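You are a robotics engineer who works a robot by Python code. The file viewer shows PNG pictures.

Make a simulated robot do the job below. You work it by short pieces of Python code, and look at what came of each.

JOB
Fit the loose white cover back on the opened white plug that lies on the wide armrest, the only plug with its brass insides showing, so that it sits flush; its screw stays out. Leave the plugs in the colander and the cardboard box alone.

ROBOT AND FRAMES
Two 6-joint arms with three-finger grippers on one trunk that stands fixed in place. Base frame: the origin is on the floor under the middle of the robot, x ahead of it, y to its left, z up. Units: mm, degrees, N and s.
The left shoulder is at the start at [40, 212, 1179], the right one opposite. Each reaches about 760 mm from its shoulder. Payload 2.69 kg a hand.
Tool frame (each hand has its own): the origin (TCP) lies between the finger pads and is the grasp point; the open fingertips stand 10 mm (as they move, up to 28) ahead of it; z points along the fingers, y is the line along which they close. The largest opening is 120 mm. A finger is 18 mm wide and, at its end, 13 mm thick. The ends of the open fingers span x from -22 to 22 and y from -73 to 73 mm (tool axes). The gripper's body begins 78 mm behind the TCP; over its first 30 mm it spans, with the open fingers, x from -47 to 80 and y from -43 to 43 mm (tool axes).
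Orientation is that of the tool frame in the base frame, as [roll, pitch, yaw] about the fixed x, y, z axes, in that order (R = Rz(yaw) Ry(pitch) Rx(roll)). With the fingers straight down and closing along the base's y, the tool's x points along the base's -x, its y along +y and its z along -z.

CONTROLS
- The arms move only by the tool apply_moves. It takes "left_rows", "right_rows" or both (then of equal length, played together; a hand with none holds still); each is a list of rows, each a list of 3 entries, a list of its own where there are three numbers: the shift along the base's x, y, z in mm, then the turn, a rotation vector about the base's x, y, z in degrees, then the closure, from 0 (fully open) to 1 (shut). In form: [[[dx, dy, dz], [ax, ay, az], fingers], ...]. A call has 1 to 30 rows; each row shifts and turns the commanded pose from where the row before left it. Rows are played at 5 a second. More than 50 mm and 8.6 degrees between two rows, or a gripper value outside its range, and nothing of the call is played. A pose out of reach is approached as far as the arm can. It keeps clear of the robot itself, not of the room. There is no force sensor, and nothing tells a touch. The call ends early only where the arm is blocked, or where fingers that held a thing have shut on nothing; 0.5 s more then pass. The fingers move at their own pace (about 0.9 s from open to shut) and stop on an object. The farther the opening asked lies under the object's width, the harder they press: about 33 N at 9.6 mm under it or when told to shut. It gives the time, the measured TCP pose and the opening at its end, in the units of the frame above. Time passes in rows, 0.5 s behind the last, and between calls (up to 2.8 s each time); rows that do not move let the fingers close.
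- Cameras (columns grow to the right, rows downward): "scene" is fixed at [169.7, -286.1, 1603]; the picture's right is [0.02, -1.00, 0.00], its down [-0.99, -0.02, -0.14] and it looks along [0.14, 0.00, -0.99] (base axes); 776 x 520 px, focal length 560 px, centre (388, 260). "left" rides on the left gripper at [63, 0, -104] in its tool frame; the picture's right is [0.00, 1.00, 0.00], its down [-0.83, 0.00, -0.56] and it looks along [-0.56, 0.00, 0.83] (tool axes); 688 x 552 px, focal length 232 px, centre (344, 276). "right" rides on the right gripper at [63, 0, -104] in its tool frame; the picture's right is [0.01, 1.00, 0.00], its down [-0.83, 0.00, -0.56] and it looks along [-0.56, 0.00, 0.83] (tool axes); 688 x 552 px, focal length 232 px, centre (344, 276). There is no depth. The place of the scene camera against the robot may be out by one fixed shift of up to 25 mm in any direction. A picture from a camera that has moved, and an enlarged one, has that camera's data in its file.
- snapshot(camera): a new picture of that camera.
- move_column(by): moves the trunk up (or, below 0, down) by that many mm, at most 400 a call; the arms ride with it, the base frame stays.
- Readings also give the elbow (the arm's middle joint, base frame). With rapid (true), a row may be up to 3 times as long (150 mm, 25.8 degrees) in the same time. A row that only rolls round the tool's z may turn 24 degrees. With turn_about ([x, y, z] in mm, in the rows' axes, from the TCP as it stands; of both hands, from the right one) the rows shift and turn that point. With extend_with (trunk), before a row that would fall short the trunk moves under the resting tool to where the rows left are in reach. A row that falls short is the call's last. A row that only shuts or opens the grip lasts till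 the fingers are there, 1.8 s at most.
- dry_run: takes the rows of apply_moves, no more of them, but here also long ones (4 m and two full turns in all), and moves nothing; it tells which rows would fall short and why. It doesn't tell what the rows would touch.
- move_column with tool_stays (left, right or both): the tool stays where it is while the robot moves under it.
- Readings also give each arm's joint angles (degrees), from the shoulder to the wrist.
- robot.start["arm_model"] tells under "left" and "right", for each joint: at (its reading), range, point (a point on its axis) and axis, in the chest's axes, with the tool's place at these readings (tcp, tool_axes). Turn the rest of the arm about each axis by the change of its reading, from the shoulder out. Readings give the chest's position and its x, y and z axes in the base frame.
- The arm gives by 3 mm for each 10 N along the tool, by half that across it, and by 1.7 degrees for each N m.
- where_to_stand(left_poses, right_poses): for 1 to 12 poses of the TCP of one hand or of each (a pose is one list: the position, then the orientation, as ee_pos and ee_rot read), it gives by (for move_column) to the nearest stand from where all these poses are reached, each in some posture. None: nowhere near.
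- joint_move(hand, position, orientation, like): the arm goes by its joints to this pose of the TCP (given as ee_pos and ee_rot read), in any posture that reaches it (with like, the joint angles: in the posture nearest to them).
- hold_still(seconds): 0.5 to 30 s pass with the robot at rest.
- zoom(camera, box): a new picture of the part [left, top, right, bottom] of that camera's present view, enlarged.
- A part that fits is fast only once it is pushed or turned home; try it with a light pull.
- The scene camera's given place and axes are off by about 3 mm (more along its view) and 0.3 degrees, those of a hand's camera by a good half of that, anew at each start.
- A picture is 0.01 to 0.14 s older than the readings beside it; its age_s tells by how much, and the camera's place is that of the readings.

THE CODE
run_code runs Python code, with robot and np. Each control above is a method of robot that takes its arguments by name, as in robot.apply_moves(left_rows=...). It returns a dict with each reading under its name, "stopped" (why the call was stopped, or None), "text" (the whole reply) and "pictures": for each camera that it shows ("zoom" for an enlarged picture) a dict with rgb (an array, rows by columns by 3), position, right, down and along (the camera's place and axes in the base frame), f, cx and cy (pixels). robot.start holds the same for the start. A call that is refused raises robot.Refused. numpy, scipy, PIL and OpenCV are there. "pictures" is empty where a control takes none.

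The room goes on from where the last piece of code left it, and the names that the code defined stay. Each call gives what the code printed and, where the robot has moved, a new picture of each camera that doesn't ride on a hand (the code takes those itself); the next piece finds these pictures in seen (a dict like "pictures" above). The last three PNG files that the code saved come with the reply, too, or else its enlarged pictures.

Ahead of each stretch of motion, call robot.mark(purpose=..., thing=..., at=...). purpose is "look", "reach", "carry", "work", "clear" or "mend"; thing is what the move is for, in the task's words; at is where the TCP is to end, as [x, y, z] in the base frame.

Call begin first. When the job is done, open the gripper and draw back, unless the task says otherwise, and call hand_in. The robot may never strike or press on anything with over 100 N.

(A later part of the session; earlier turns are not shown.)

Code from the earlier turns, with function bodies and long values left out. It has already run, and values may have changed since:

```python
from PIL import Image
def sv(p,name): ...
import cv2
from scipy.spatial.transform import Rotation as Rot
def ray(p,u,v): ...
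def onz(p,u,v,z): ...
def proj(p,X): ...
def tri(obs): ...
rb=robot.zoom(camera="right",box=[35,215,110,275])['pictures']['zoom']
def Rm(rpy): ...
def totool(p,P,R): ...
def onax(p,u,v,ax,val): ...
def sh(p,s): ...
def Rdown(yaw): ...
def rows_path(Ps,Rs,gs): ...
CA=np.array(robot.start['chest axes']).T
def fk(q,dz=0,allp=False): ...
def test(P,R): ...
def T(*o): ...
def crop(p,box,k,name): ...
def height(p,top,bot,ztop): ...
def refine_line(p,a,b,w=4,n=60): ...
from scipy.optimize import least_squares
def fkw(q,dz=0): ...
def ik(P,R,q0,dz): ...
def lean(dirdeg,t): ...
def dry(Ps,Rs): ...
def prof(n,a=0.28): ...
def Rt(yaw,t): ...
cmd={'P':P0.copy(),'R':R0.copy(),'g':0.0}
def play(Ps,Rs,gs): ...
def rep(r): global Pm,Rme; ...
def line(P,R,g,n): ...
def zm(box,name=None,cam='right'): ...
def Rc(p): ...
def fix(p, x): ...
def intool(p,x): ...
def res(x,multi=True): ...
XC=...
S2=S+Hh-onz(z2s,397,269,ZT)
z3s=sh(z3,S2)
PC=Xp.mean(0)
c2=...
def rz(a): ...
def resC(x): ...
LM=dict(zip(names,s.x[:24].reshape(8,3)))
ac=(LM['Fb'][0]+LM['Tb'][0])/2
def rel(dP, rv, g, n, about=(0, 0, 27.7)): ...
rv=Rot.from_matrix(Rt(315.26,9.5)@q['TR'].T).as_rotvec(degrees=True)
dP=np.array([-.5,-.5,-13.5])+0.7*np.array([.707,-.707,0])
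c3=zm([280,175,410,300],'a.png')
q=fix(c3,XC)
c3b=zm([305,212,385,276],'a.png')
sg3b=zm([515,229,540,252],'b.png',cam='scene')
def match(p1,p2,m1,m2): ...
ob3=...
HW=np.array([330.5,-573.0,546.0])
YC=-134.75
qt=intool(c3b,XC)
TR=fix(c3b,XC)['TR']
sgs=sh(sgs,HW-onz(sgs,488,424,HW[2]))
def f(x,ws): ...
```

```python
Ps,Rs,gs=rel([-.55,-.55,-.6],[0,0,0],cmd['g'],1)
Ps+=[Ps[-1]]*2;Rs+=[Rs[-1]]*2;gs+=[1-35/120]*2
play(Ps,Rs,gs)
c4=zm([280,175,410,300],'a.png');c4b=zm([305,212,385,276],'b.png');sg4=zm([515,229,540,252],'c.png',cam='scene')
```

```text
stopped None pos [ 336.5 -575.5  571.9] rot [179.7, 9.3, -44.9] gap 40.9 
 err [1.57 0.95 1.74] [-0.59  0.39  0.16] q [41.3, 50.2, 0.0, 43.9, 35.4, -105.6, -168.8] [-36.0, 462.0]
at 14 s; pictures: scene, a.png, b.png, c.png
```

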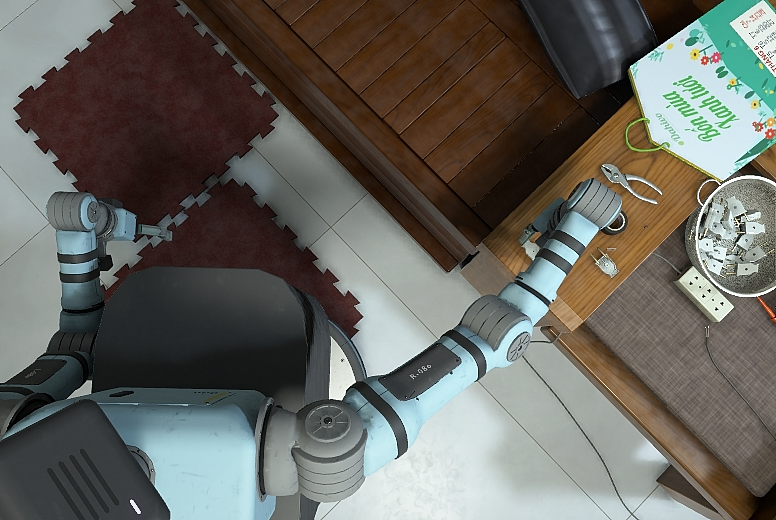

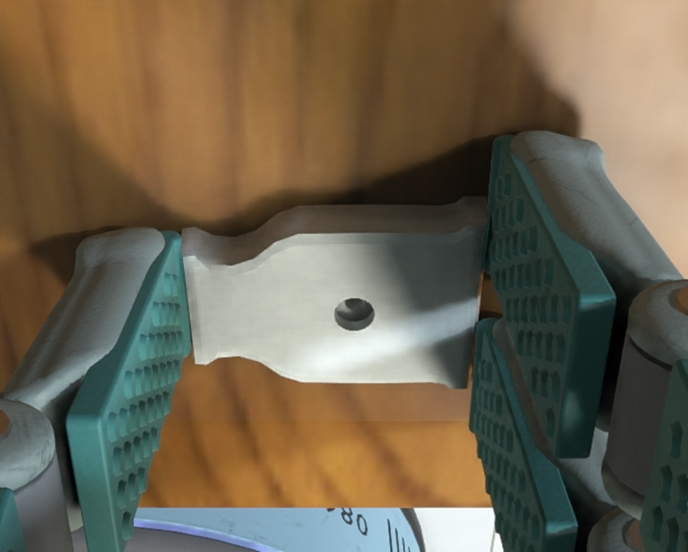

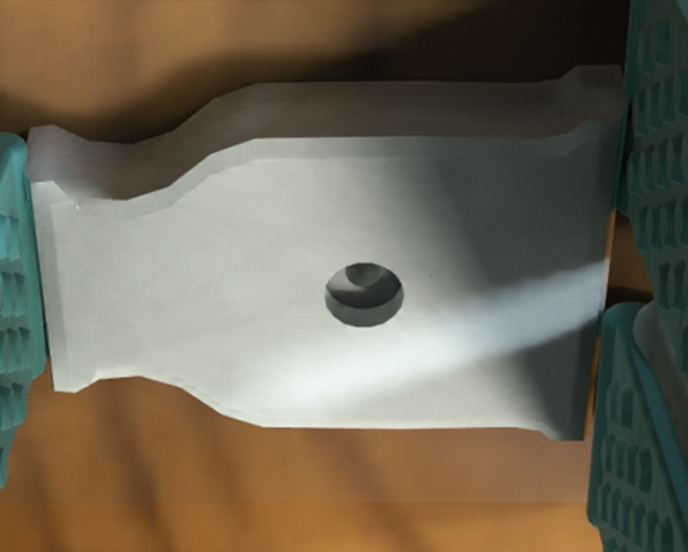

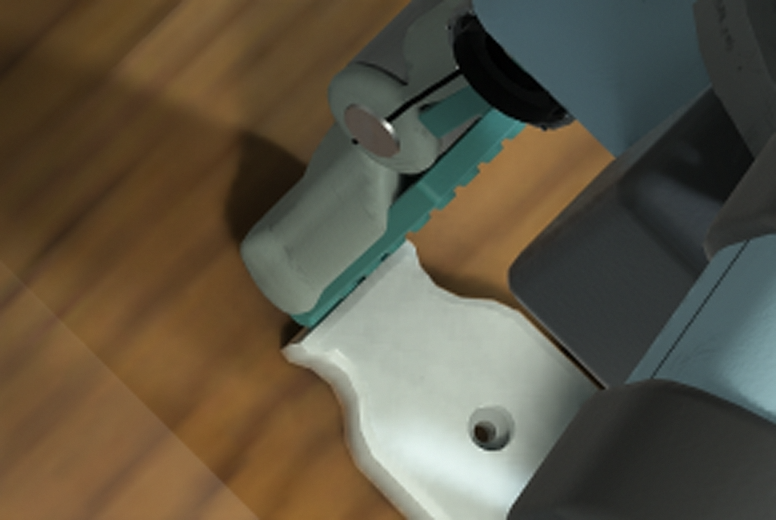

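```python
ob4=[('H',0,364.5,294.5),('Fb',1,621,66),('Ft',1,620,121),('Sb',1,257,83),('St',1,254,138),('Tb',1,30,127),('Tt',1,32,182),('Tt',-1,55,391),('St',-1,264,427),('Ft',-1,583,440)]
def fitpose(p,ob,L,R0_,t0_,wrot=0.0):
    def f(x):
        R=Rot.from_rotvec(np.radians(x[3:])).as_matrix()@R0_;r=[]
        for n,s,u,v in ob:
            W=x[:3]+R@(L[n]*[1,s,1]);o,d=ray(p,u,v);r+=list(np.cross(W-o,d)/.1)
        return np.r_[r,x[3:]*wrot]
    s=least_squares(f,np.r_[t0_,0,0,0]);return s.x[:3],Rot.from_rotvec(np.radians(s.x[3:])).as_matrix()@R0_,s.x[3:],s.cost
RCT0=Rt(315,9.5).T@rz(-135)
for p,ob in((c3b,ob3),(c4b,ob4)):
    t,R,dr,c=fitpose(intool(p,XC),ob,LM,RCT0,[0,3,25]);print(t,dr,c)
RP=Rt(132,9.5);PP=PC+[0,0,4.2]-RP[:,2]*27.7
robot.mark(purpose="carry",thing="loose white cover",at=[float(x) for x in PP])
play(*rel([0,0,14],[0,0,0],cmd['g'],4))
c5=zm([280,175,410,300],'a.png');c5b=zm([305,212,385,276],'b.png');sg5=zm([517,228,542,251],'c.png',cam='scene')
```

```text
[-1.12  3.72 25.18] [-0.15  0.05 -0.03] 1.9349931815673502
[-1.98  2.96 25.7 ] [ 0.21 -0.3  -0.22] 2.6704958090581346
stopped None pos [ 337.6 -574.7  584.3] rot [180.0, 9.3, -44.7] gap 40.9 
 err [2.67 1.75 0.14] [-0.38  0.18  0.32] q [41.5, 51.0, 0.0, 46.4, 36.4, -108.1, -168.0] [-36.0, 462.0]
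at 15 s; pictures: scene, a.png, b.png, c.png
```

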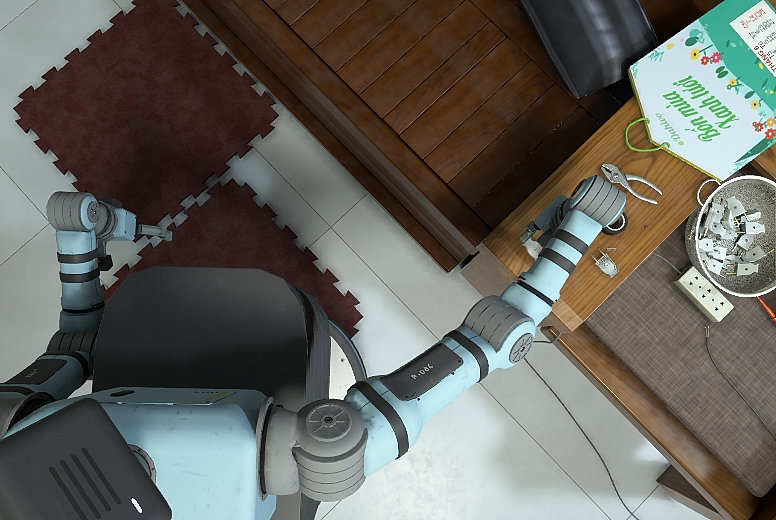

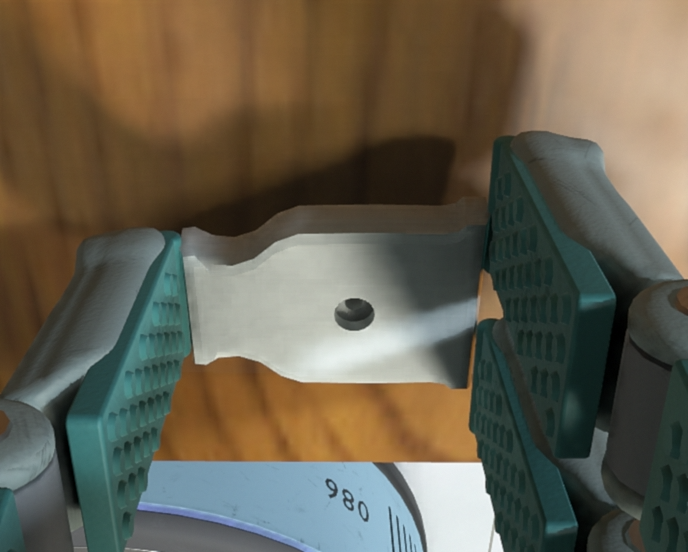

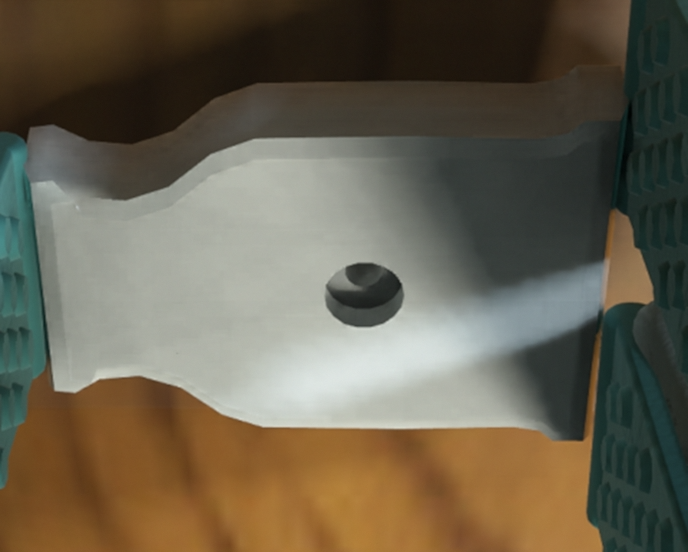

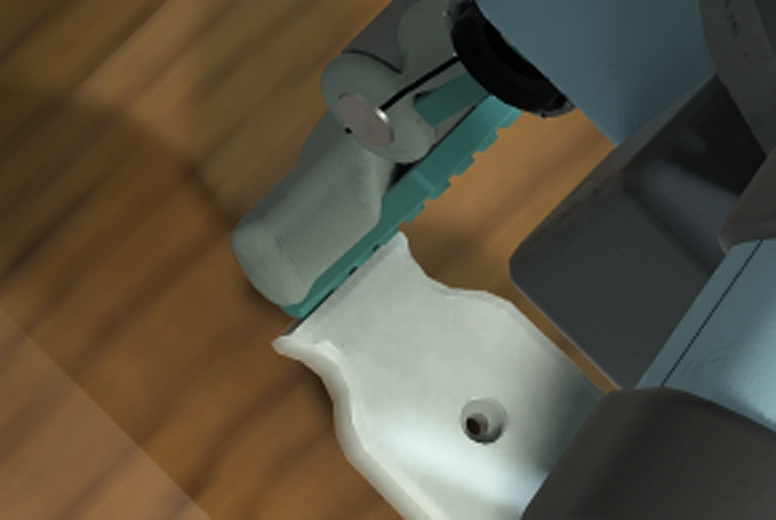

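```python
tH,RCT,_,_=fitpose(intool(c5b,XC),ob4,LM,RCT0,[0,3,25],wrot=2.0)
print(tH)
cmd['P']=cmd['P']+np.array([1.5,1.3,0]);cmd['R']=Rot.from_rotvec(np.radians([-.4,.3,.3])).as_matrix()@cmd['R']
boss=np.array([305.4,-712.2,546.0]);YP=41.9
RP=rz(YP)@RCT.T;PP=boss+[0,0,6.55]-RP@tH;print(PP,Rot.from_matrix(RP).as_euler('xyz',degrees=True))
n=29;s_=prof(n,0.22);Pa=cmd['P'];Pb=PP+[0,0,52]+CA@[0,0,35]-[0,0,35]
dyaw=-183.3;rres=Rot.from_matrix(RP@(rz(dyaw)@cmd['R']).T).as_rotvec()
Ps=[];Rs=[]
for x in s_:
    h=x*x*(3-2*x)*.5+.5*x;P=Pa+(Pb-Pa)*h;P[2]=Pa[2]+(Pb[2]-Pa[2])*(1-(1-x)**2.5);Ps.append(P)
    Rs.append(Rot.from_rotvec(rres*x).as_matrix()@rz(dyaw*x)@cmd['R'])
qq=[41,51,0,46,36,-108,-168]
for P,R in list(zip(Ps,Rs))[::3]+[(Ps[-1],Rs[-1])]:
    qq,e=ik(P,R,qq,-270);print(P,qq,e)
print(robot.dry_run(right_rows=rows_path(Ps,Rs,[cmd['g']]*len(Ps)))['text'],max(np.linalg.norm(r[1]) for r in rows_path(Ps,Rs,[0]*len(Ps))))
```

```text
[-1.97  2.95 25.67]
[ 299.08 -709.67  577.55] [179.81   9.3  131.67]
[ 336.43 -575.15  584.16] [  41.65   50.87    0.     45.82   36.24 -107.87 -168.19] 0.0
[ 335.86 -577.18  587.24] [  41.9    51.51    0.     45.42   37.21 -107.83 -163.55] 0.0
[ 333.11 -587.02  597.46] [  42.38   54.05    0.     44.06   40.91 -107.06 -146.64] 0.0
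[ 328.32 -604.1   608.18] [  41.93   57.57    0.     42.71   45.74 -104.81 -125.03] 0.0
[ 322.59 -624.52  616.41] [  40.42   61.03    0.     41.91   50.18 -101.49 -103.31] 0.0
[ 316.44 -646.45  622.37] [ 38.27  64.06   0.    41.56  53.55 -97.57 -81.27] 0.0
[ 310.37 -668.07  626.31] [ 36.32  66.27   0.    41.35  54.95 -93.71 -58.82] 0.0
[ 304.9  -687.58  628.55] [ 35.75  67.28   0.    40.8   53.4  -90.71 -36.1 ] 0.0
[ 300.61 -702.9   629.44] [ 37.51  66.87   0.    39.41  48.47 -89.2  -13.88] 0.0
[ 298.73 -709.6   629.54] [ 39.8   65.97   0.    37.98  44.   -88.98  -0.59] 0.0
[ 298.51 -710.37  629.54] [ 40.2   65.8    0.    37.74  43.29 -88.99   1.29] 0.0
every row is in reach 8.003056099281089
at 15 s; pictures: scene
```

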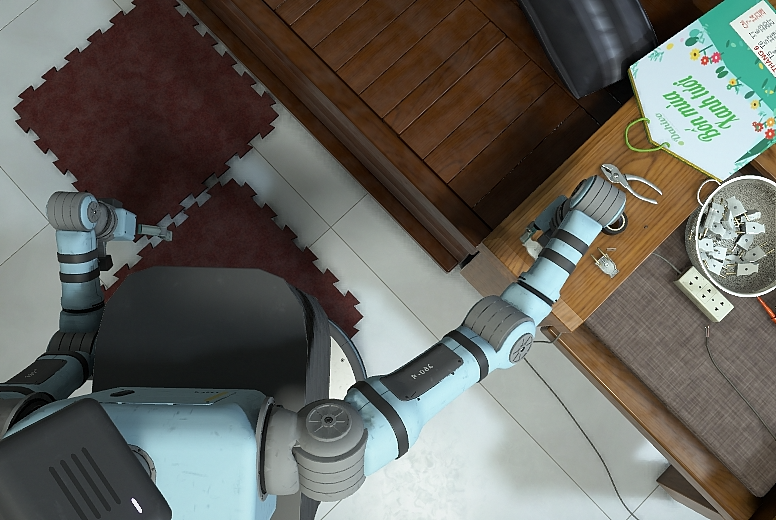

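```python
robot.mark(purpose="carry",thing="loose white cover",at=[float(x) for x in PP])
play(Ps,Rs,[cmd['g']]*len(Ps))
t6=zm([220,110,470,310],'a.png');c6b=zm([305,212,385,276],'b.png')
full=robot.snapshot(camera='right')['pictures']['right'];uv=proj(fix(full,XC),PC);print(uv)
p6=zm([int(uv[0]-36),int(uv[1]-32),int(uv[0]+44),int(uv[1]+32)],'c.png')
```

```text
stopped None pos [ 298.1 -710.7  629. ] rot [179.4, 8.9, 132.0] gap 40.9 
 err [-0.41 -0.33 -0.54] [ 0.56 -0.03  0.39] q [41.0, 65.9, 0.0, 37.0, 43.1, -89.3, 0.3] [-36.0, 462.0]
[344.28 202.59]
at 21 s; pictures: scene, a.png, b.png, c.png
```

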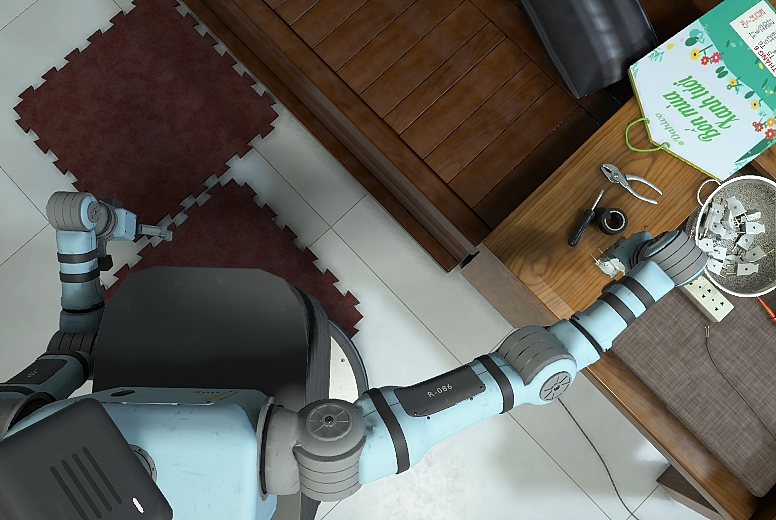

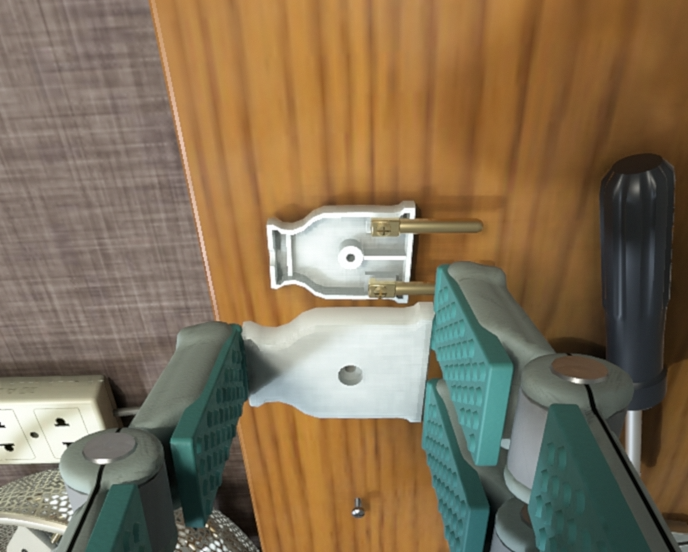

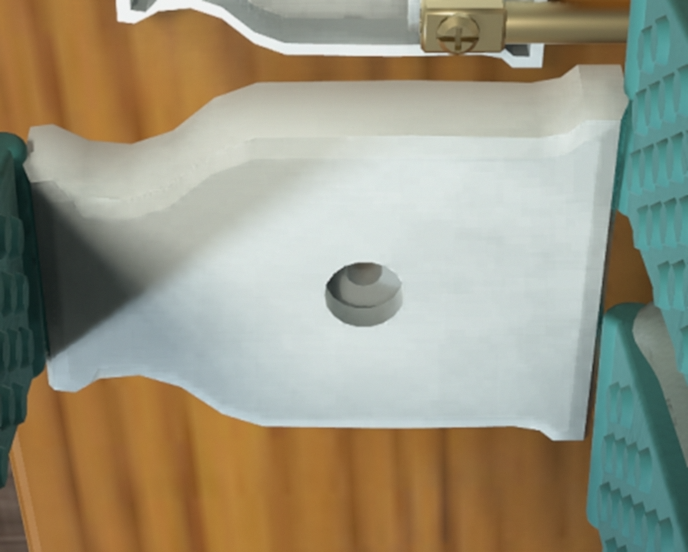

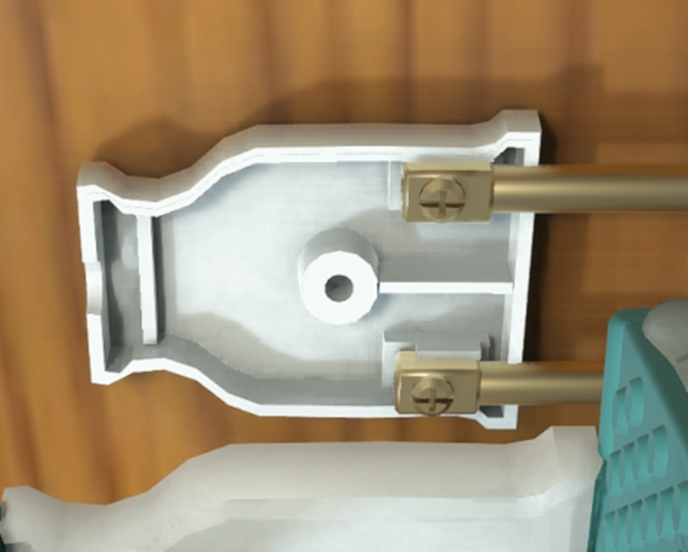

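```python
sg6=zm([582,240,630,286],'a.png',cam='scene')
crop(p6,(60,100,300,430),3,'b.png');crop(p6,(360,90,600,450),3,'c.png')
print(T((fix(p6,XC),339,288),(z3s,401,285)),T((fix(p6,XC),339,288),(fix(rb,XC),301,258)),onz(fix(p6,XC),339,288,546))
```

```text
(array([ 305.57, -712.61,  545.75]), 0.38) (array([ 305.8 , -713.12,  545.38]), 0.05) [ 305.64 -712.92  546.  ]
at 21 s; pictures: a.png, b.png, c.png
```

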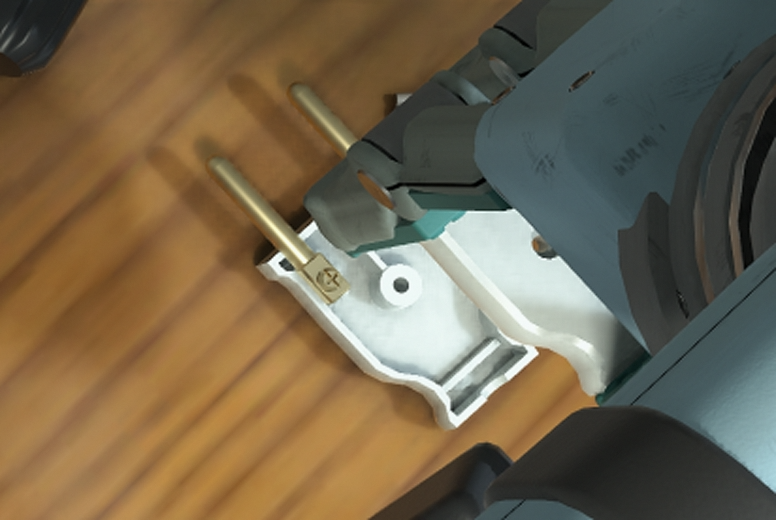

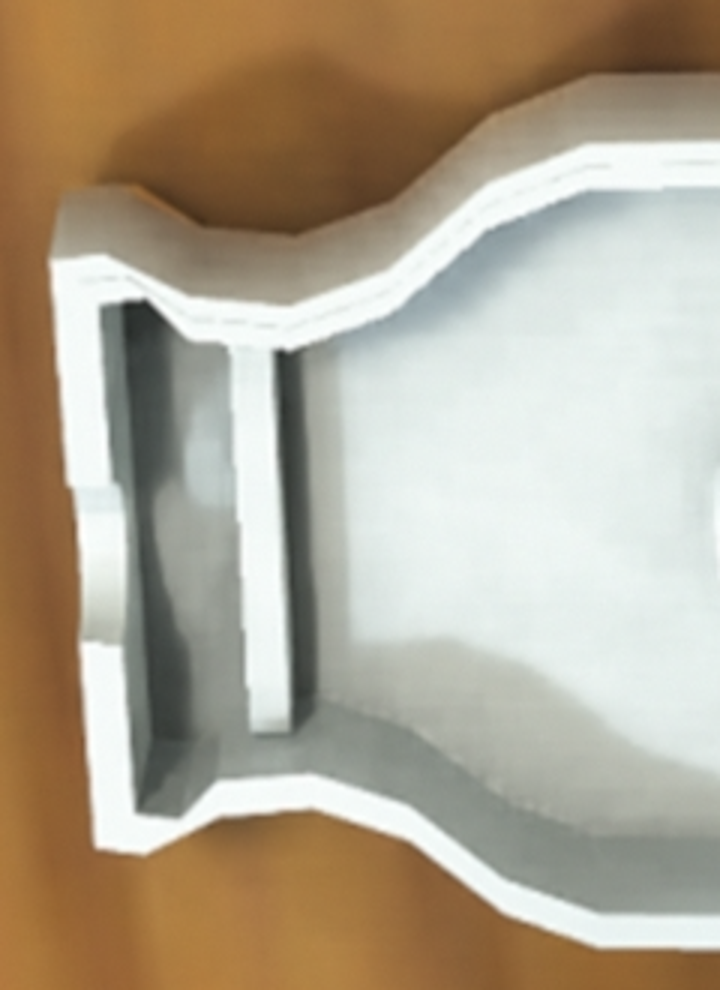

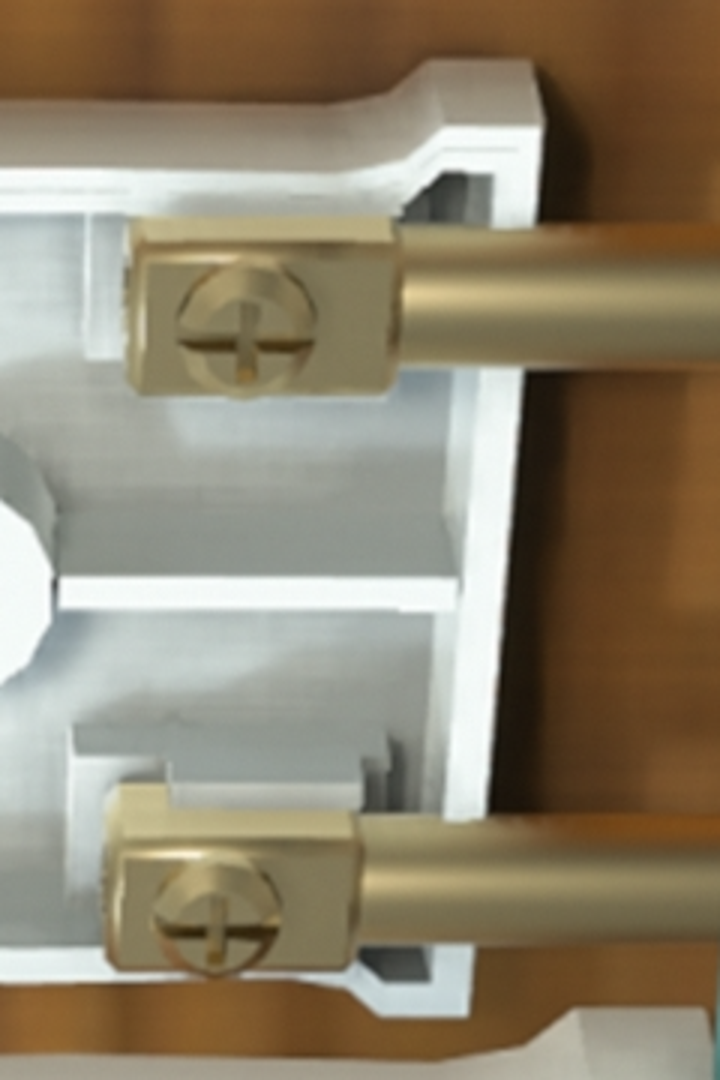

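```python
ob6=[('Tb',1,76.7,186.7),('Tb',-1,92,383),('Sb',1,255,148.7),('Sb',-1,259,415.3),('Fb',1,541,132.3),('Fb',-1,516.3,429)]
q6=fix(p6,XC)
t,R,dr,c=fitpose(q6,ob6,LM,rz(YP),boss+[0,0,6.55]);print('free',t,dr,c)
t,R,dr,c=fitpose(q6,ob6,LM,rz(YP),boss+[0,0,6.55],wrot=np.array([5,5,0]));print('level',t,dr,c)
X6=np.array([onz(q6,u,v,545.8) for _,_,u,v in ob6]);print(X6,(X6-onz(q6,339,288,545.8))@rz(YP))
print('cover now',q6['TP']+q6['TR']@tH,Rot.from_matrix(q6['TR']@RCT).as_euler('xyz',degrees=True))
robot.mark(purpose="carry",thing="loose white cover",at=[float(x) for x in PP])
r=robot.move_column(by=-35);cmd['P']=cmd['P']-CA@[0,0,35];rep(r)
t7=zm([220,110,470,310],'a.png');p7=zm([305,196,385,260],'b.png');sg7=zm([582,240,630,286],'c.png',cam='scene')
```

```text
free [ 305.38 -712.93  553.14] [ 0.78 -0.05  0.45] 3.224707035178042
level [ 305.45 -712.91  552.92] [ 0.1  -0.01  0.31] 4.209666585822347
[[ 281.96 -721.68  545.8 ]
 [ 294.79 -735.77  545.8 ]
 [ 291.44 -708.5   545.8 ]
 [ 308.84 -727.65  545.8 ]
 [ 308.98 -690.63  545.8 ]
 [ 328.35 -711.99  545.8 ]] [[-23.48   9.38   0.  ]
 [-23.35  -9.67   0.  ]
 [ -7.63  12.87   0.  ]
 [ -7.47 -13.01   0.  ]
 [ 17.37  14.45   0.  ]
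 [ 17.52 -14.38   0.  ]]
cover now [ 304.67 -713.76  603.97] [ 0.41 -0.36 42.33]
stopped None pos [ 298.9 -712.   596.1] rot [179.4, 9.0, 132.0] gap 40.9 
 err [-0.18 -2.33  1.55] [ 0.49 -0.1   0.39] q [41.6, 65.8, 0.0, 36.5, 42.7, -89.2, -0.1] [-1.0, 497.0]
at 22 s; pictures: scene, a.png, b.png, c.png
```

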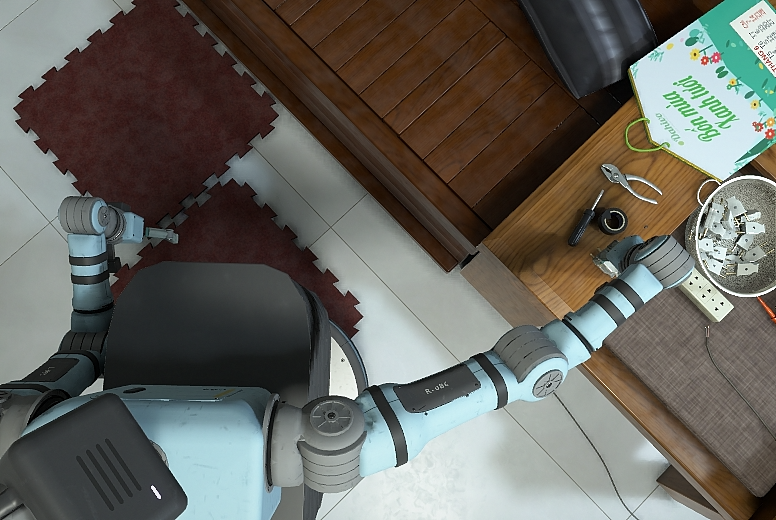

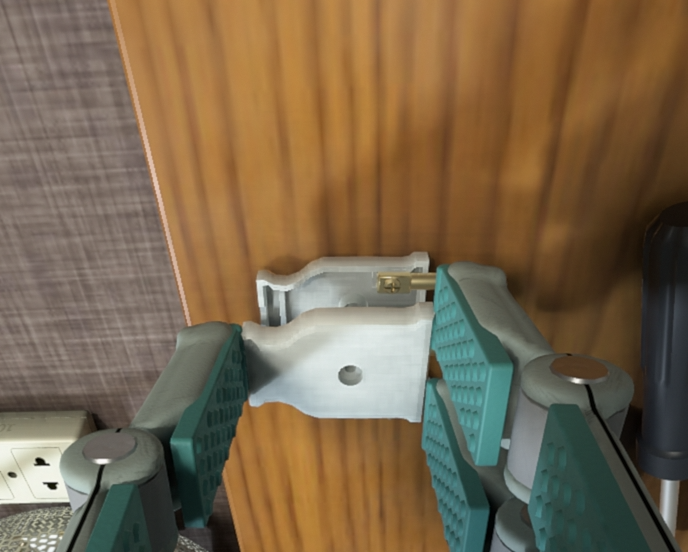

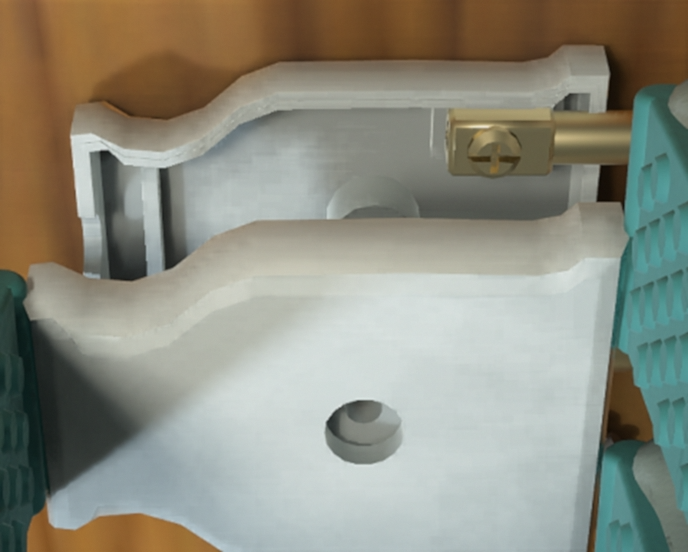

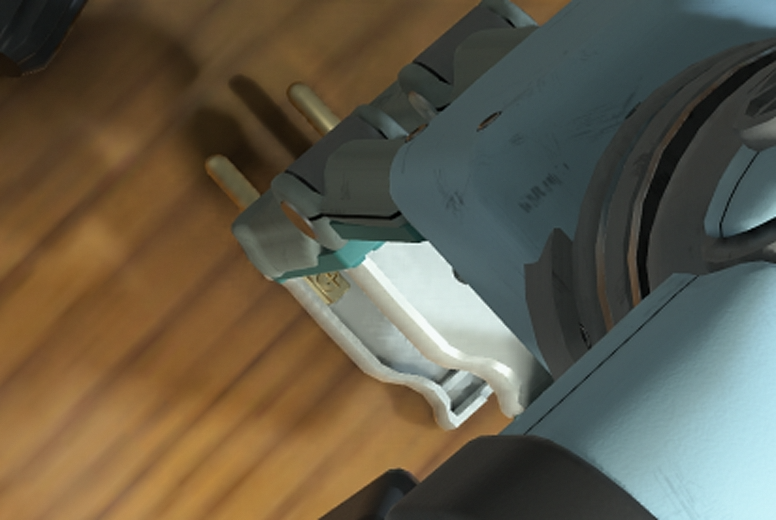

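```python
def stack(box,n=4,cam='right'):
    ps=[zm(box,cam=cam) for _ in range(n)];p=dict(ps[0]);p['rgb']=np.mean([x['rgb'] for x in ps],0).round().astype(np.uint8);return p
def crop2(p,box,k,name):
    a=p['rgb'][box[1]:box[3],box[0]:box[2]].astype(float);lo,hi=np.percentile(a,[2,99.8]);a=np.clip((a-lo)/(hi-lo),0,1)**1.6*255
    im=Image.fromarray(a.astype(np.uint8));im.resize((im.width*k,im.height*k),Image.BICUBIC).save(name)
p7=stack([305,196,385,260]);sg7=stack([582,240,630,286],cam='scene')
crop2(p7,(10,40,310,330),3,'a.png');crop2(p7,(440,20,680,290),3,'b.png');crop2(sg7,(340,310,560,450),4,'c.png')
```

```text
at 22 s; pictures: a.png, b.png, c.png
```

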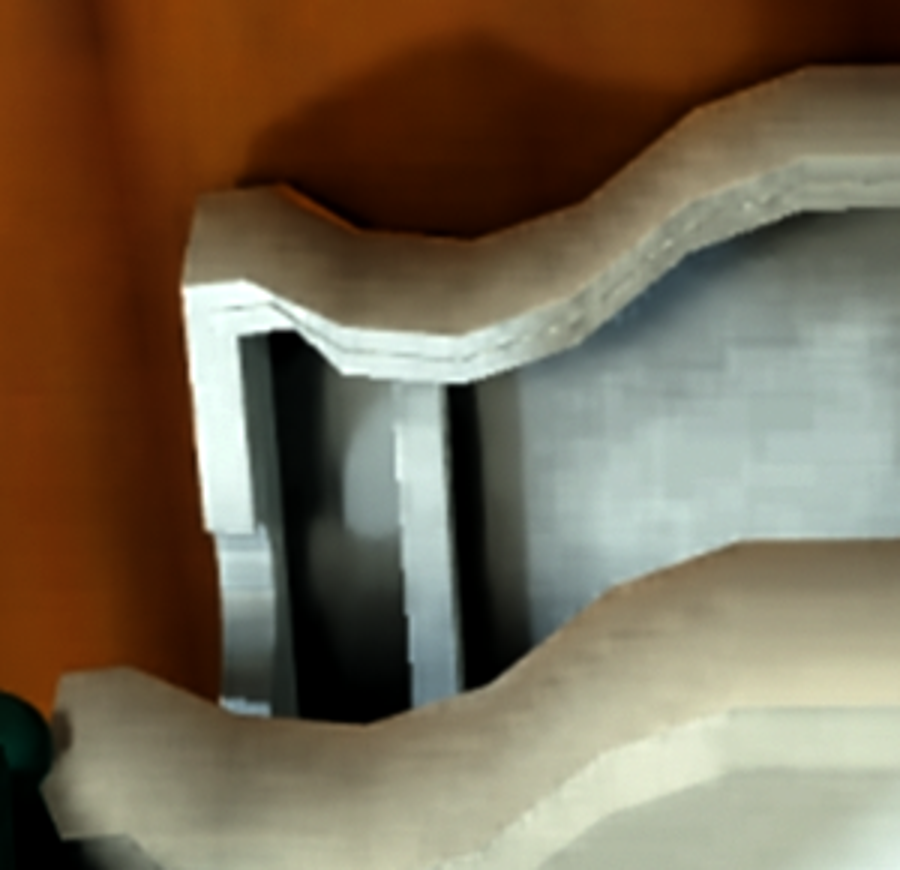

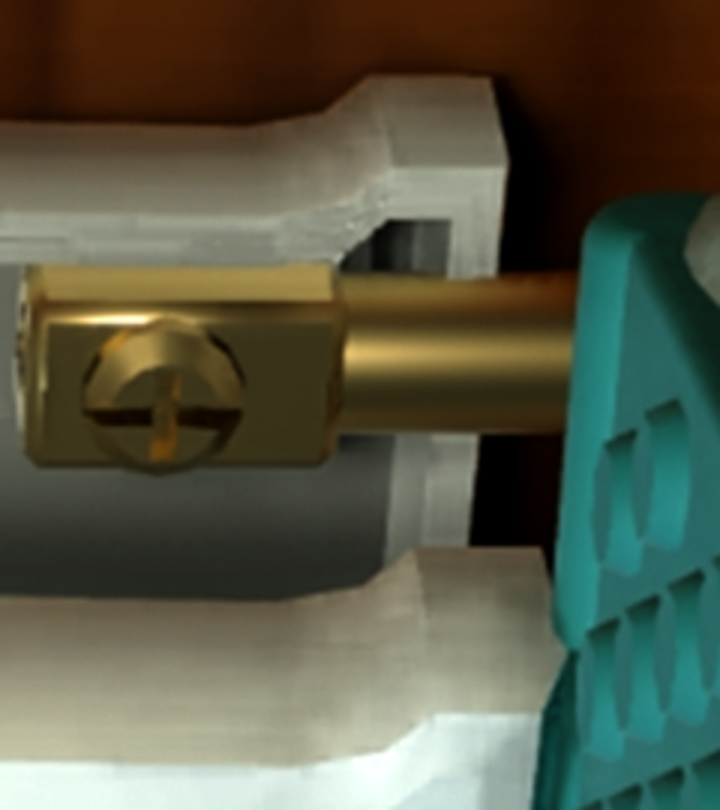

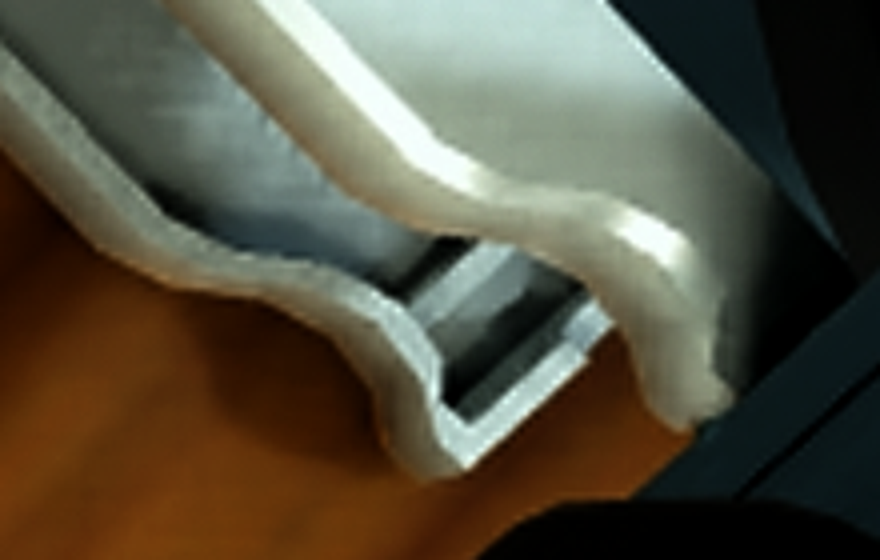

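```python
A_=lambda u,v:(10+u/3,40+v/3);B_=lambda u,v:(440+u/3,20+v/3)
plug_uv=[A_(182,287),A_(246,280),A_(463,334),A_(574,292),A_(688,203),A_(802,158),B_(390,166),B_(508,167)]
cov_uv=[A_(60,676),A_(130,667),A_(368,724),A_(490,685),A_(608,591),A_(738,541),B_(415,548),B_(543,548)]
qc=totool(intool(p7,XC),tH,RCT)
EDGE=np.array([onz(qc,u,v,-6.55) for u,v in cov_uv]);print(EDGE)
LE={i:e for i,e in enumerate(EDGE)}
q7=fix(p7,XC);now=q7['TP']+q7['TR']@tH;print('cover now',now,Rot.from_matrix(q7['TR']@RCT).as_euler('xyz',degrees=True))
for sel in (range(8),[0,1,5,6,7],[0,7]):
    t,R,dr,c=fitpose(q7,[(i,1,*plug_uv[i]) for i in sel],LE,rz(YP),boss+[0,0,6.55],wrot=np.array([8,8,0]));print(t,dr,c,'offset in plug axes',(t-now)@rz(YP))
# scene camera: tail corner and shoulder
C_=lambda u,v:(340+u/4,310+v/4);s7=sh(sg7,S2)
for h in (16,17,18,19):
    print(h,[(onz(s7,*C_(*a),546)-onz(s7,*C_(*b),546+h))@rz(YP) for a,b in[((466,470),(686,435)),((135,232),(355,198))]],
      np.mean([(onz(q7,*a,(now[2]-6.55-h))-onz(q7,*b,now[2]-6.55))@rz(YP) for a,b in zip(plug_uv,cov_uv)],0))
```

```text
[[-23.33   9.51  -6.55]
 [-21.68   9.75  -6.55]
 [-16.25   8.22  -6.55]
 [-13.34   9.27  -6.55]
 [-10.5   11.74  -6.55]
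 [ -7.48  13.03  -6.55]
 [ 14.53  14.38  -6.55]
 [ 17.44  14.38  -6.55]]
cover now [ 305.1  -713.98  573.04] [ 0.29 -0.36 42.29]
[ 305.92 -712.97  554.39] [-0.    0.    0.24] 1.4179912961652703 offset in plug axes [  1.28   0.2  -18.66]
[ 305.9  -712.97  554.45] [ 0.   -0.    0.28] 0.11529353192839227 offset in plug axes [  1.27   0.21 -18.6 ]
[ 305.88 -712.95  554.5 ] [-0.   -0.    0.22] 9.872830571568167e-21 offset in plug axes [  1.27   0.24 -18.54]
16 [array([  1.98,   1.83, -16.  ]), array([  2.27,   1.86, -16.  ])] [  1.3    1.53 -16.  ]
17 [array([  1.8 ,   1.44, -17.  ]), array([  2.1 ,   1.48, -17.  ])] [  1.28   1.03 -17.  ]
18 [array([  1.62,   1.06, -18.  ]), array([  1.93,   1.1 , -18.  ])] [  1.27   0.52 -18.  ]
19 [array([  1.43,   0.67, -19.  ]), array([  1.76,   0.72, -19.  ])] [  1.25   0.02 -19.  ]
at 22 s; pictures: none, as the robot has not moved
```

```python
YP=42.15
rv=Rot.from_matrix(rz(YP)@(q7['TR']@RCT).T).as_rotvec(degrees=True);print(rv)
cb=tH+RCT@[ac,0,-6.55]
path=rel(rz(YP)@[1.27,0.3,-15.3],rv,cmd['g'],6,about=cb)
d=robot.dry_run(right_rows=rows_path(*path)+[[[0,0,-10],[0,0,0],cmd['g']]])['text'];print(d)
if 'every row' in d:
    play(*path)
    p8=stack([305,196,385,260]);sv(p8,'a.png');sg8=stack([582,240,630,286],cam='scene')
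    crop2(p8,(10,150,310,330),3,'b.png');crop2(p8,(440,110,680,290),3,'c.png')
```

```text
[-0.46  0.07 -0.14]
every row is in reach
stopped None pos [ 300.1 -708.9  580.1] rot [179.6, 8.9, 131.5] gap 40.9 
 err [ 0.23 -0.56  0.88] [0.89 0.04 0.01] q [40.5, 64.8, 0.0, 35.2, 42.8, -87.0, 0.2] [-1.0, 497.0]
at 24 s; pictures: scene, a.png, b.png, c.png
```

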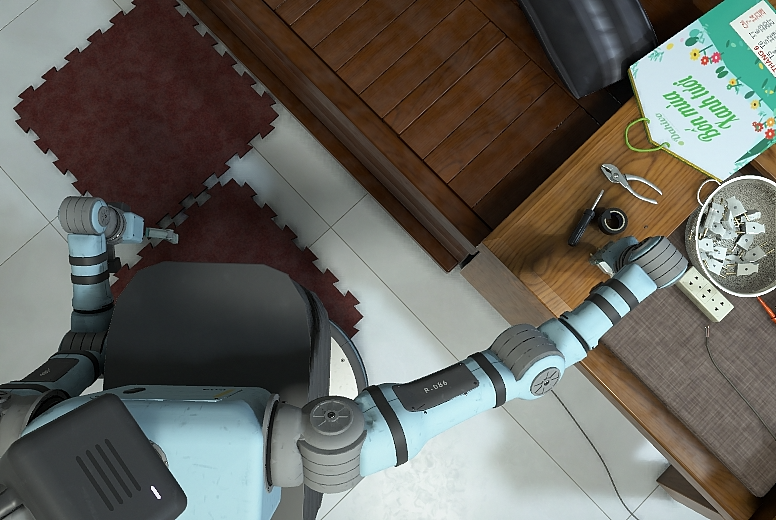

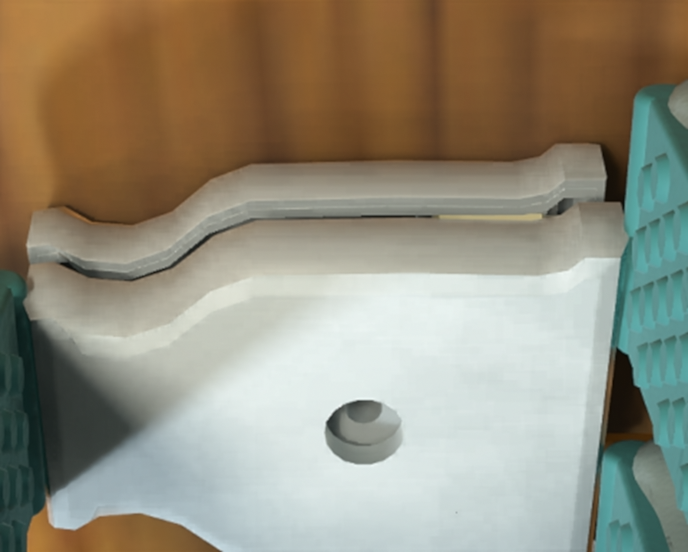

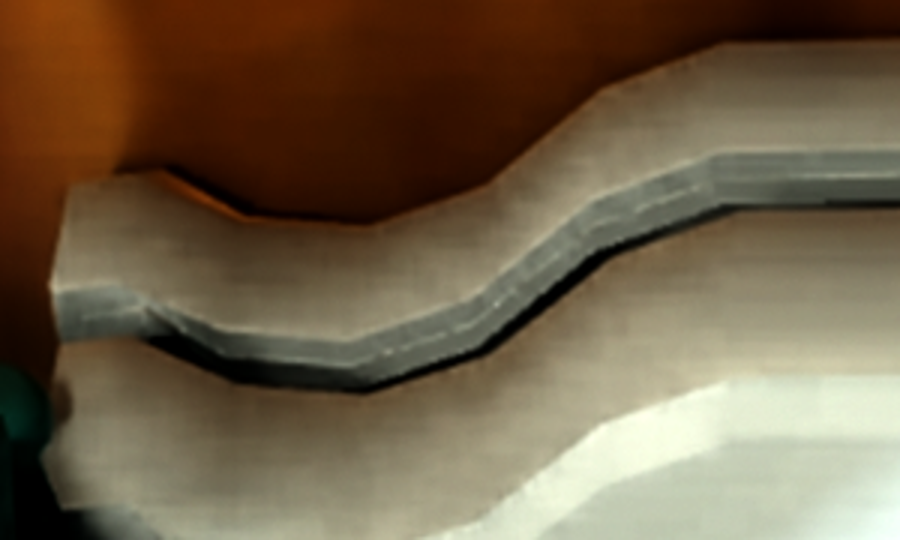

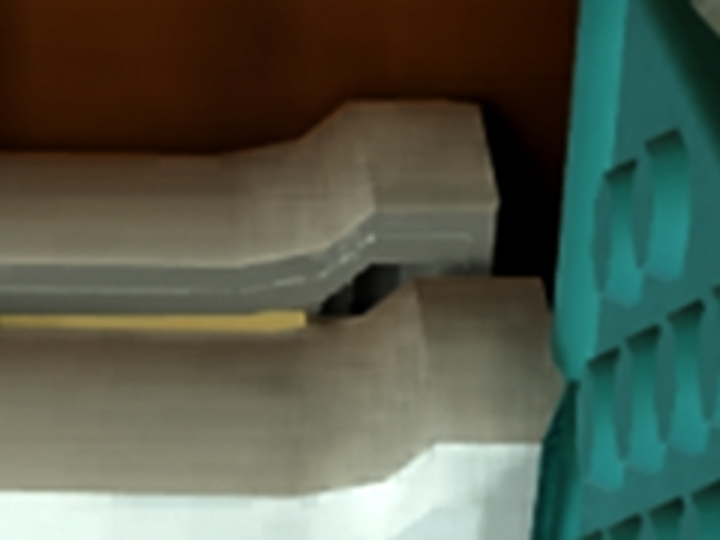

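```python
A_=lambda u,v:(10+u/3,150+v/3);B_=lambda u,v:(440+u/3,110+v/3)
def offset(p,uvs):
    q=fix(p,XC);now=q['TP']+q['TR']@tH;e=Rot.from_matrix(q['TR']@RCT).as_euler('xyz',degrees=True);print('cover now',now,e)
    t,R,dr,c=fitpose(q,[(i,1,*uv) for i,uv in uvs.items()],LE,rz(e[2]),now,wrot=np.array([8,8,0]));print(t,dr,c,'offset in plug axes',(t-now)@rz(YP))
offset(p8,{0:A_(50,290),1:A_(119,283),2:A_(352,341),4:A_(592,202),5:A_(714,153),6:B_(373,208),7:B_(499,210)})
offset(p8,{0:A_(50,290),7:B_(499,210)})
sv(sg8,'a.png');crop2(sg8,(300,310,520,450),4,'b.png')
```

```text
cover now [ 306.29 -713.6   556.  ] [ 0.32 -0.32 41.7 ]
[ 306.06 -714.05  552.83] [-0.01  0.    0.44] 1.339924265488237 offset in plug axes [-0.47 -0.18 -3.17]
cover now [ 306.29 -713.6   556.  ] [ 0.32 -0.32 41.7 ]
[ 306.04 -714.08  552.8 ] [-0.    0.    0.31] 1.5953368851289916e-20 offset in plug axes [-0.51 -0.19 -3.2 ]
at 24 s; pictures: a.png, b.png
```

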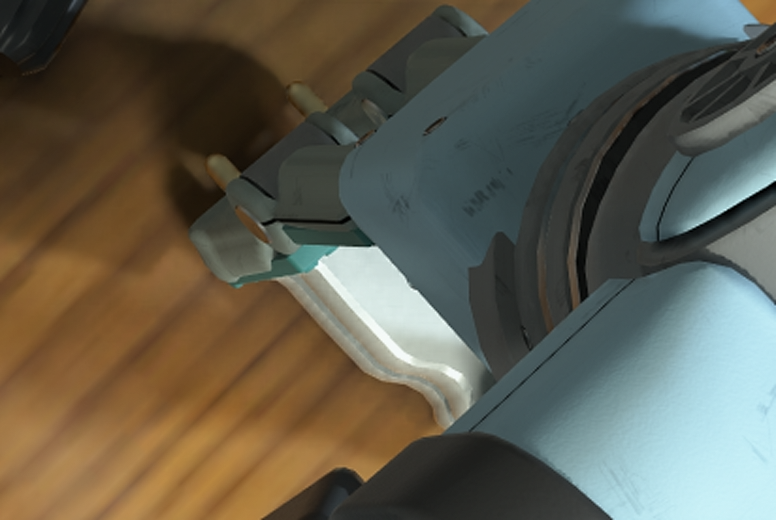

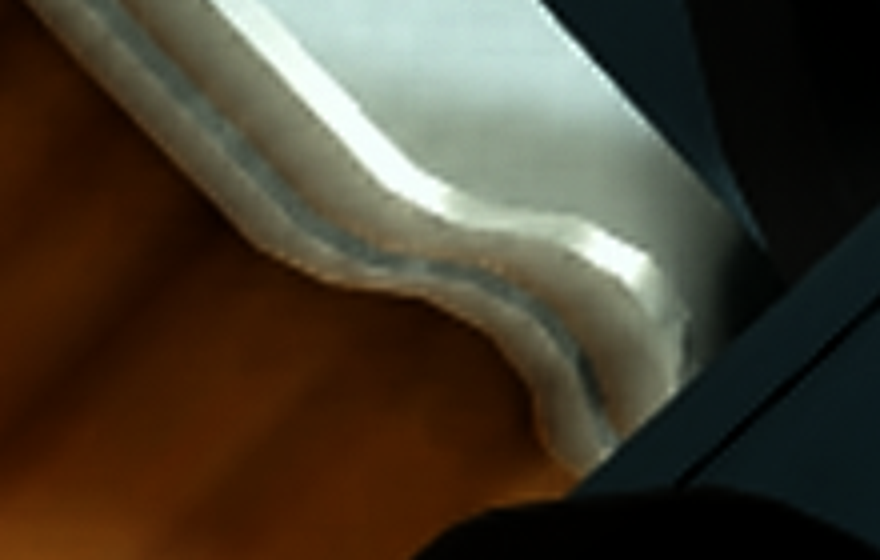

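```python
Ps,Rs,gs=rel(rz(YP)@[-.5,-.12,-1.2],[0,0,.35],cmd['g'],2,about=cb)
for dz in(-1.0,-1.0,-0.7): Ps.append(Ps[-1]+[0,0,dz]);Rs.append(Rs[-1]);gs.append(gs[-1])
play(Ps,Rs,gs)
p9=stack([305,196,385,260]);sv(p9,'a.png');sg9=stack([582,240,630,286],cam='scene')
crop2(p9,(10,150,310,330),3,'b.png');crop2(p9,(440,110,680,290),3,'c.png')
```

```text
stopped None pos [ 298.5 -710.6  578.3] rot [-179.9, 9.1, 132.0] gap 40.9 
 err [-1.05 -1.81  2.98] [0.41 0.28 0.08] q [41.0, 64.3, 0.0, 34.1, 41.7, -86.2, -0.7] [-1.0, 497.0]
at 25 s; pictures: scene, a.png, b.png, c.png
```

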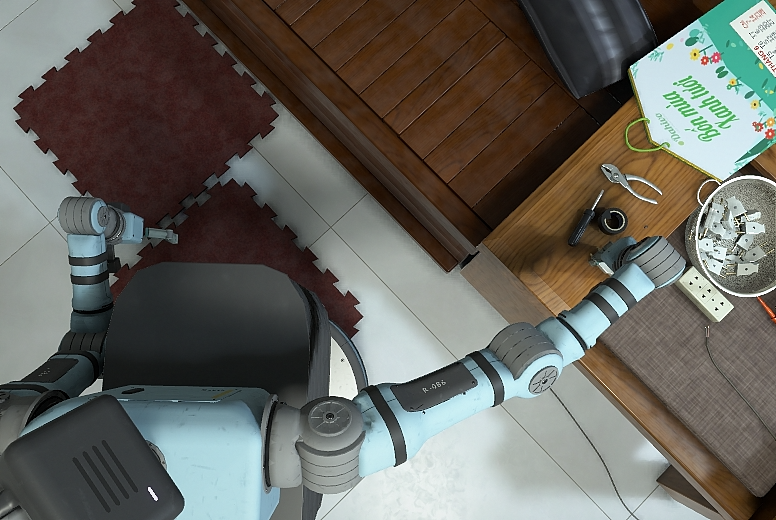

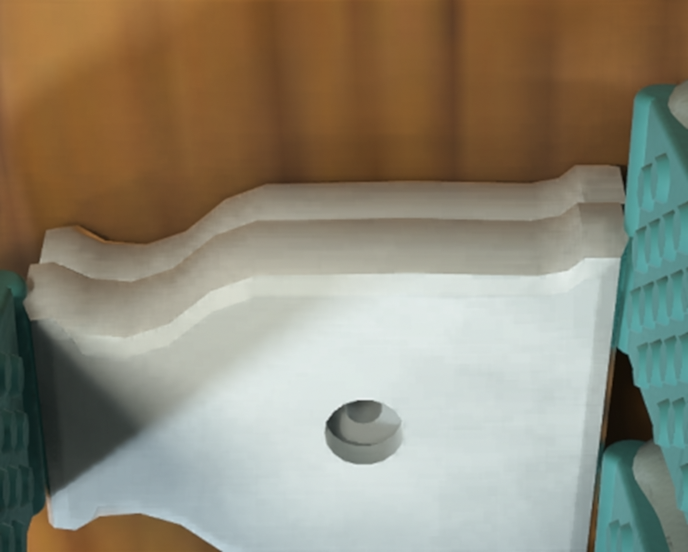

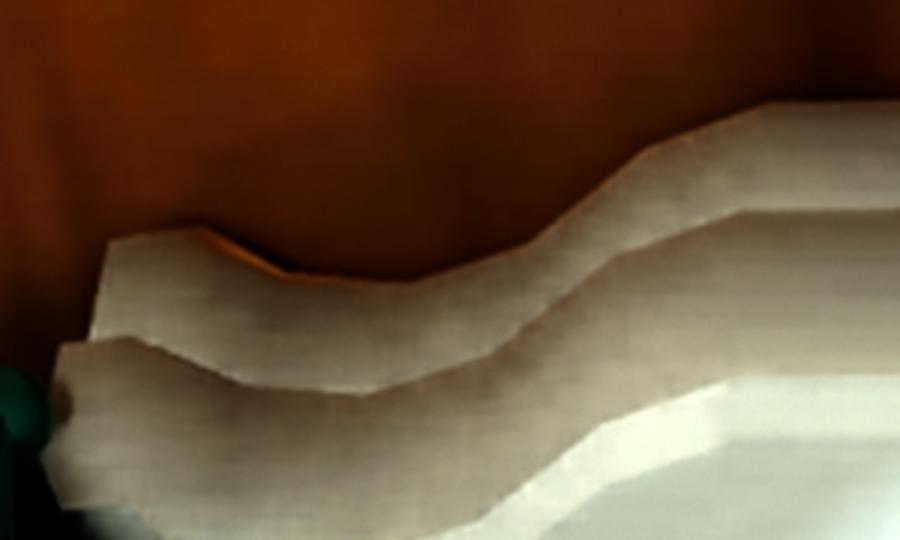

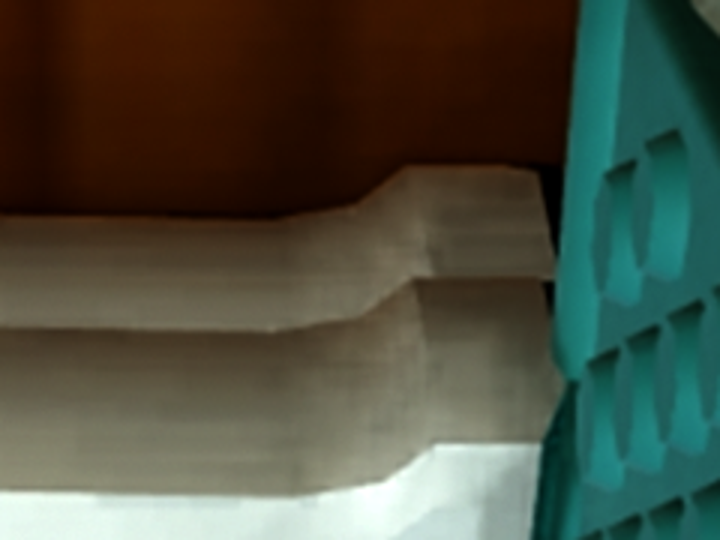

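```python
offset(p9,{0:A_(89,342),1:A_(160,338),6:B_(432,275),7:B_(556,279)})
# lower silhouette landmarks, defined from p8
q8=fix(p8,XC)
t8,R8,_,_=fitpose(q8,[(i,1,*uv) for i,uv in {0:A_(50,290),1:A_(119,283),2:A_(352,341),4:A_(592,202),5:A_(714,153),6:B_(373,208),7:B_(499,210)}.items()],LE,rz(YP),boss+[0,0,6.5],wrot=np.array([8,8,0]))
qp=totool(q8,t8,R8)
for k,i,uv in [(10,0,A_(68,187)),(12,2,A_(372,225)),(13,3,A_(488,185)),(14,4,A_(602,92)),(15,5,A_(722,44)),(16,6,B_(345,102)),(17,7,B_(481,104))]:
    LE[k]=onax(qp,*uv,1,LE[i][1]);print(k,LE[k])
offset(p9,{10:A_(108,242),12:A_(411,283),13:A_(528,245),14:A_(644,151),15:A_(766,103),16:B_(405,167),17:B_(540,170)})
sv(sg9,'a.png');crop2(sg9,(300,310,520,450),4,'b.png')
d=np.abs(sg9['rgb'].astype(int)-sg8['rgb']).clip(0,80)*3;Image.fromarray(d.astype(np.uint8)).save('c.png')
```

```text
cover now [ 303.44 -712.73  552.34] [ 0.34  0.13 42.15]
[ 304.19 -712.8   551.31] [-0.    0.    0.08] 0.6580493533475164 offset in plug axes [ 0.51 -0.56 -1.03]
10 [-23.42   9.51 -11.51]
12 [-16.15   8.22 -11.81]
13 [-13.25   9.27 -11.84]
14 [-10.36  11.74 -11.82]
15 [ -7.42  13.03 -11.72]
16 [ 14.34  14.38 -11.78]
17 [ 17.56  14.38 -11.61]
cover now [ 303.44 -712.73  552.34] [ 0.34  0.13 42.15]
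[ 304.08 -712.66  551.79] [ 0.   -0.    0.29] 0.7643047086309012 offset in plug axes [ 0.52 -0.38 -0.54]
at 25 s; pictures: a.png, b.png, c.png
```

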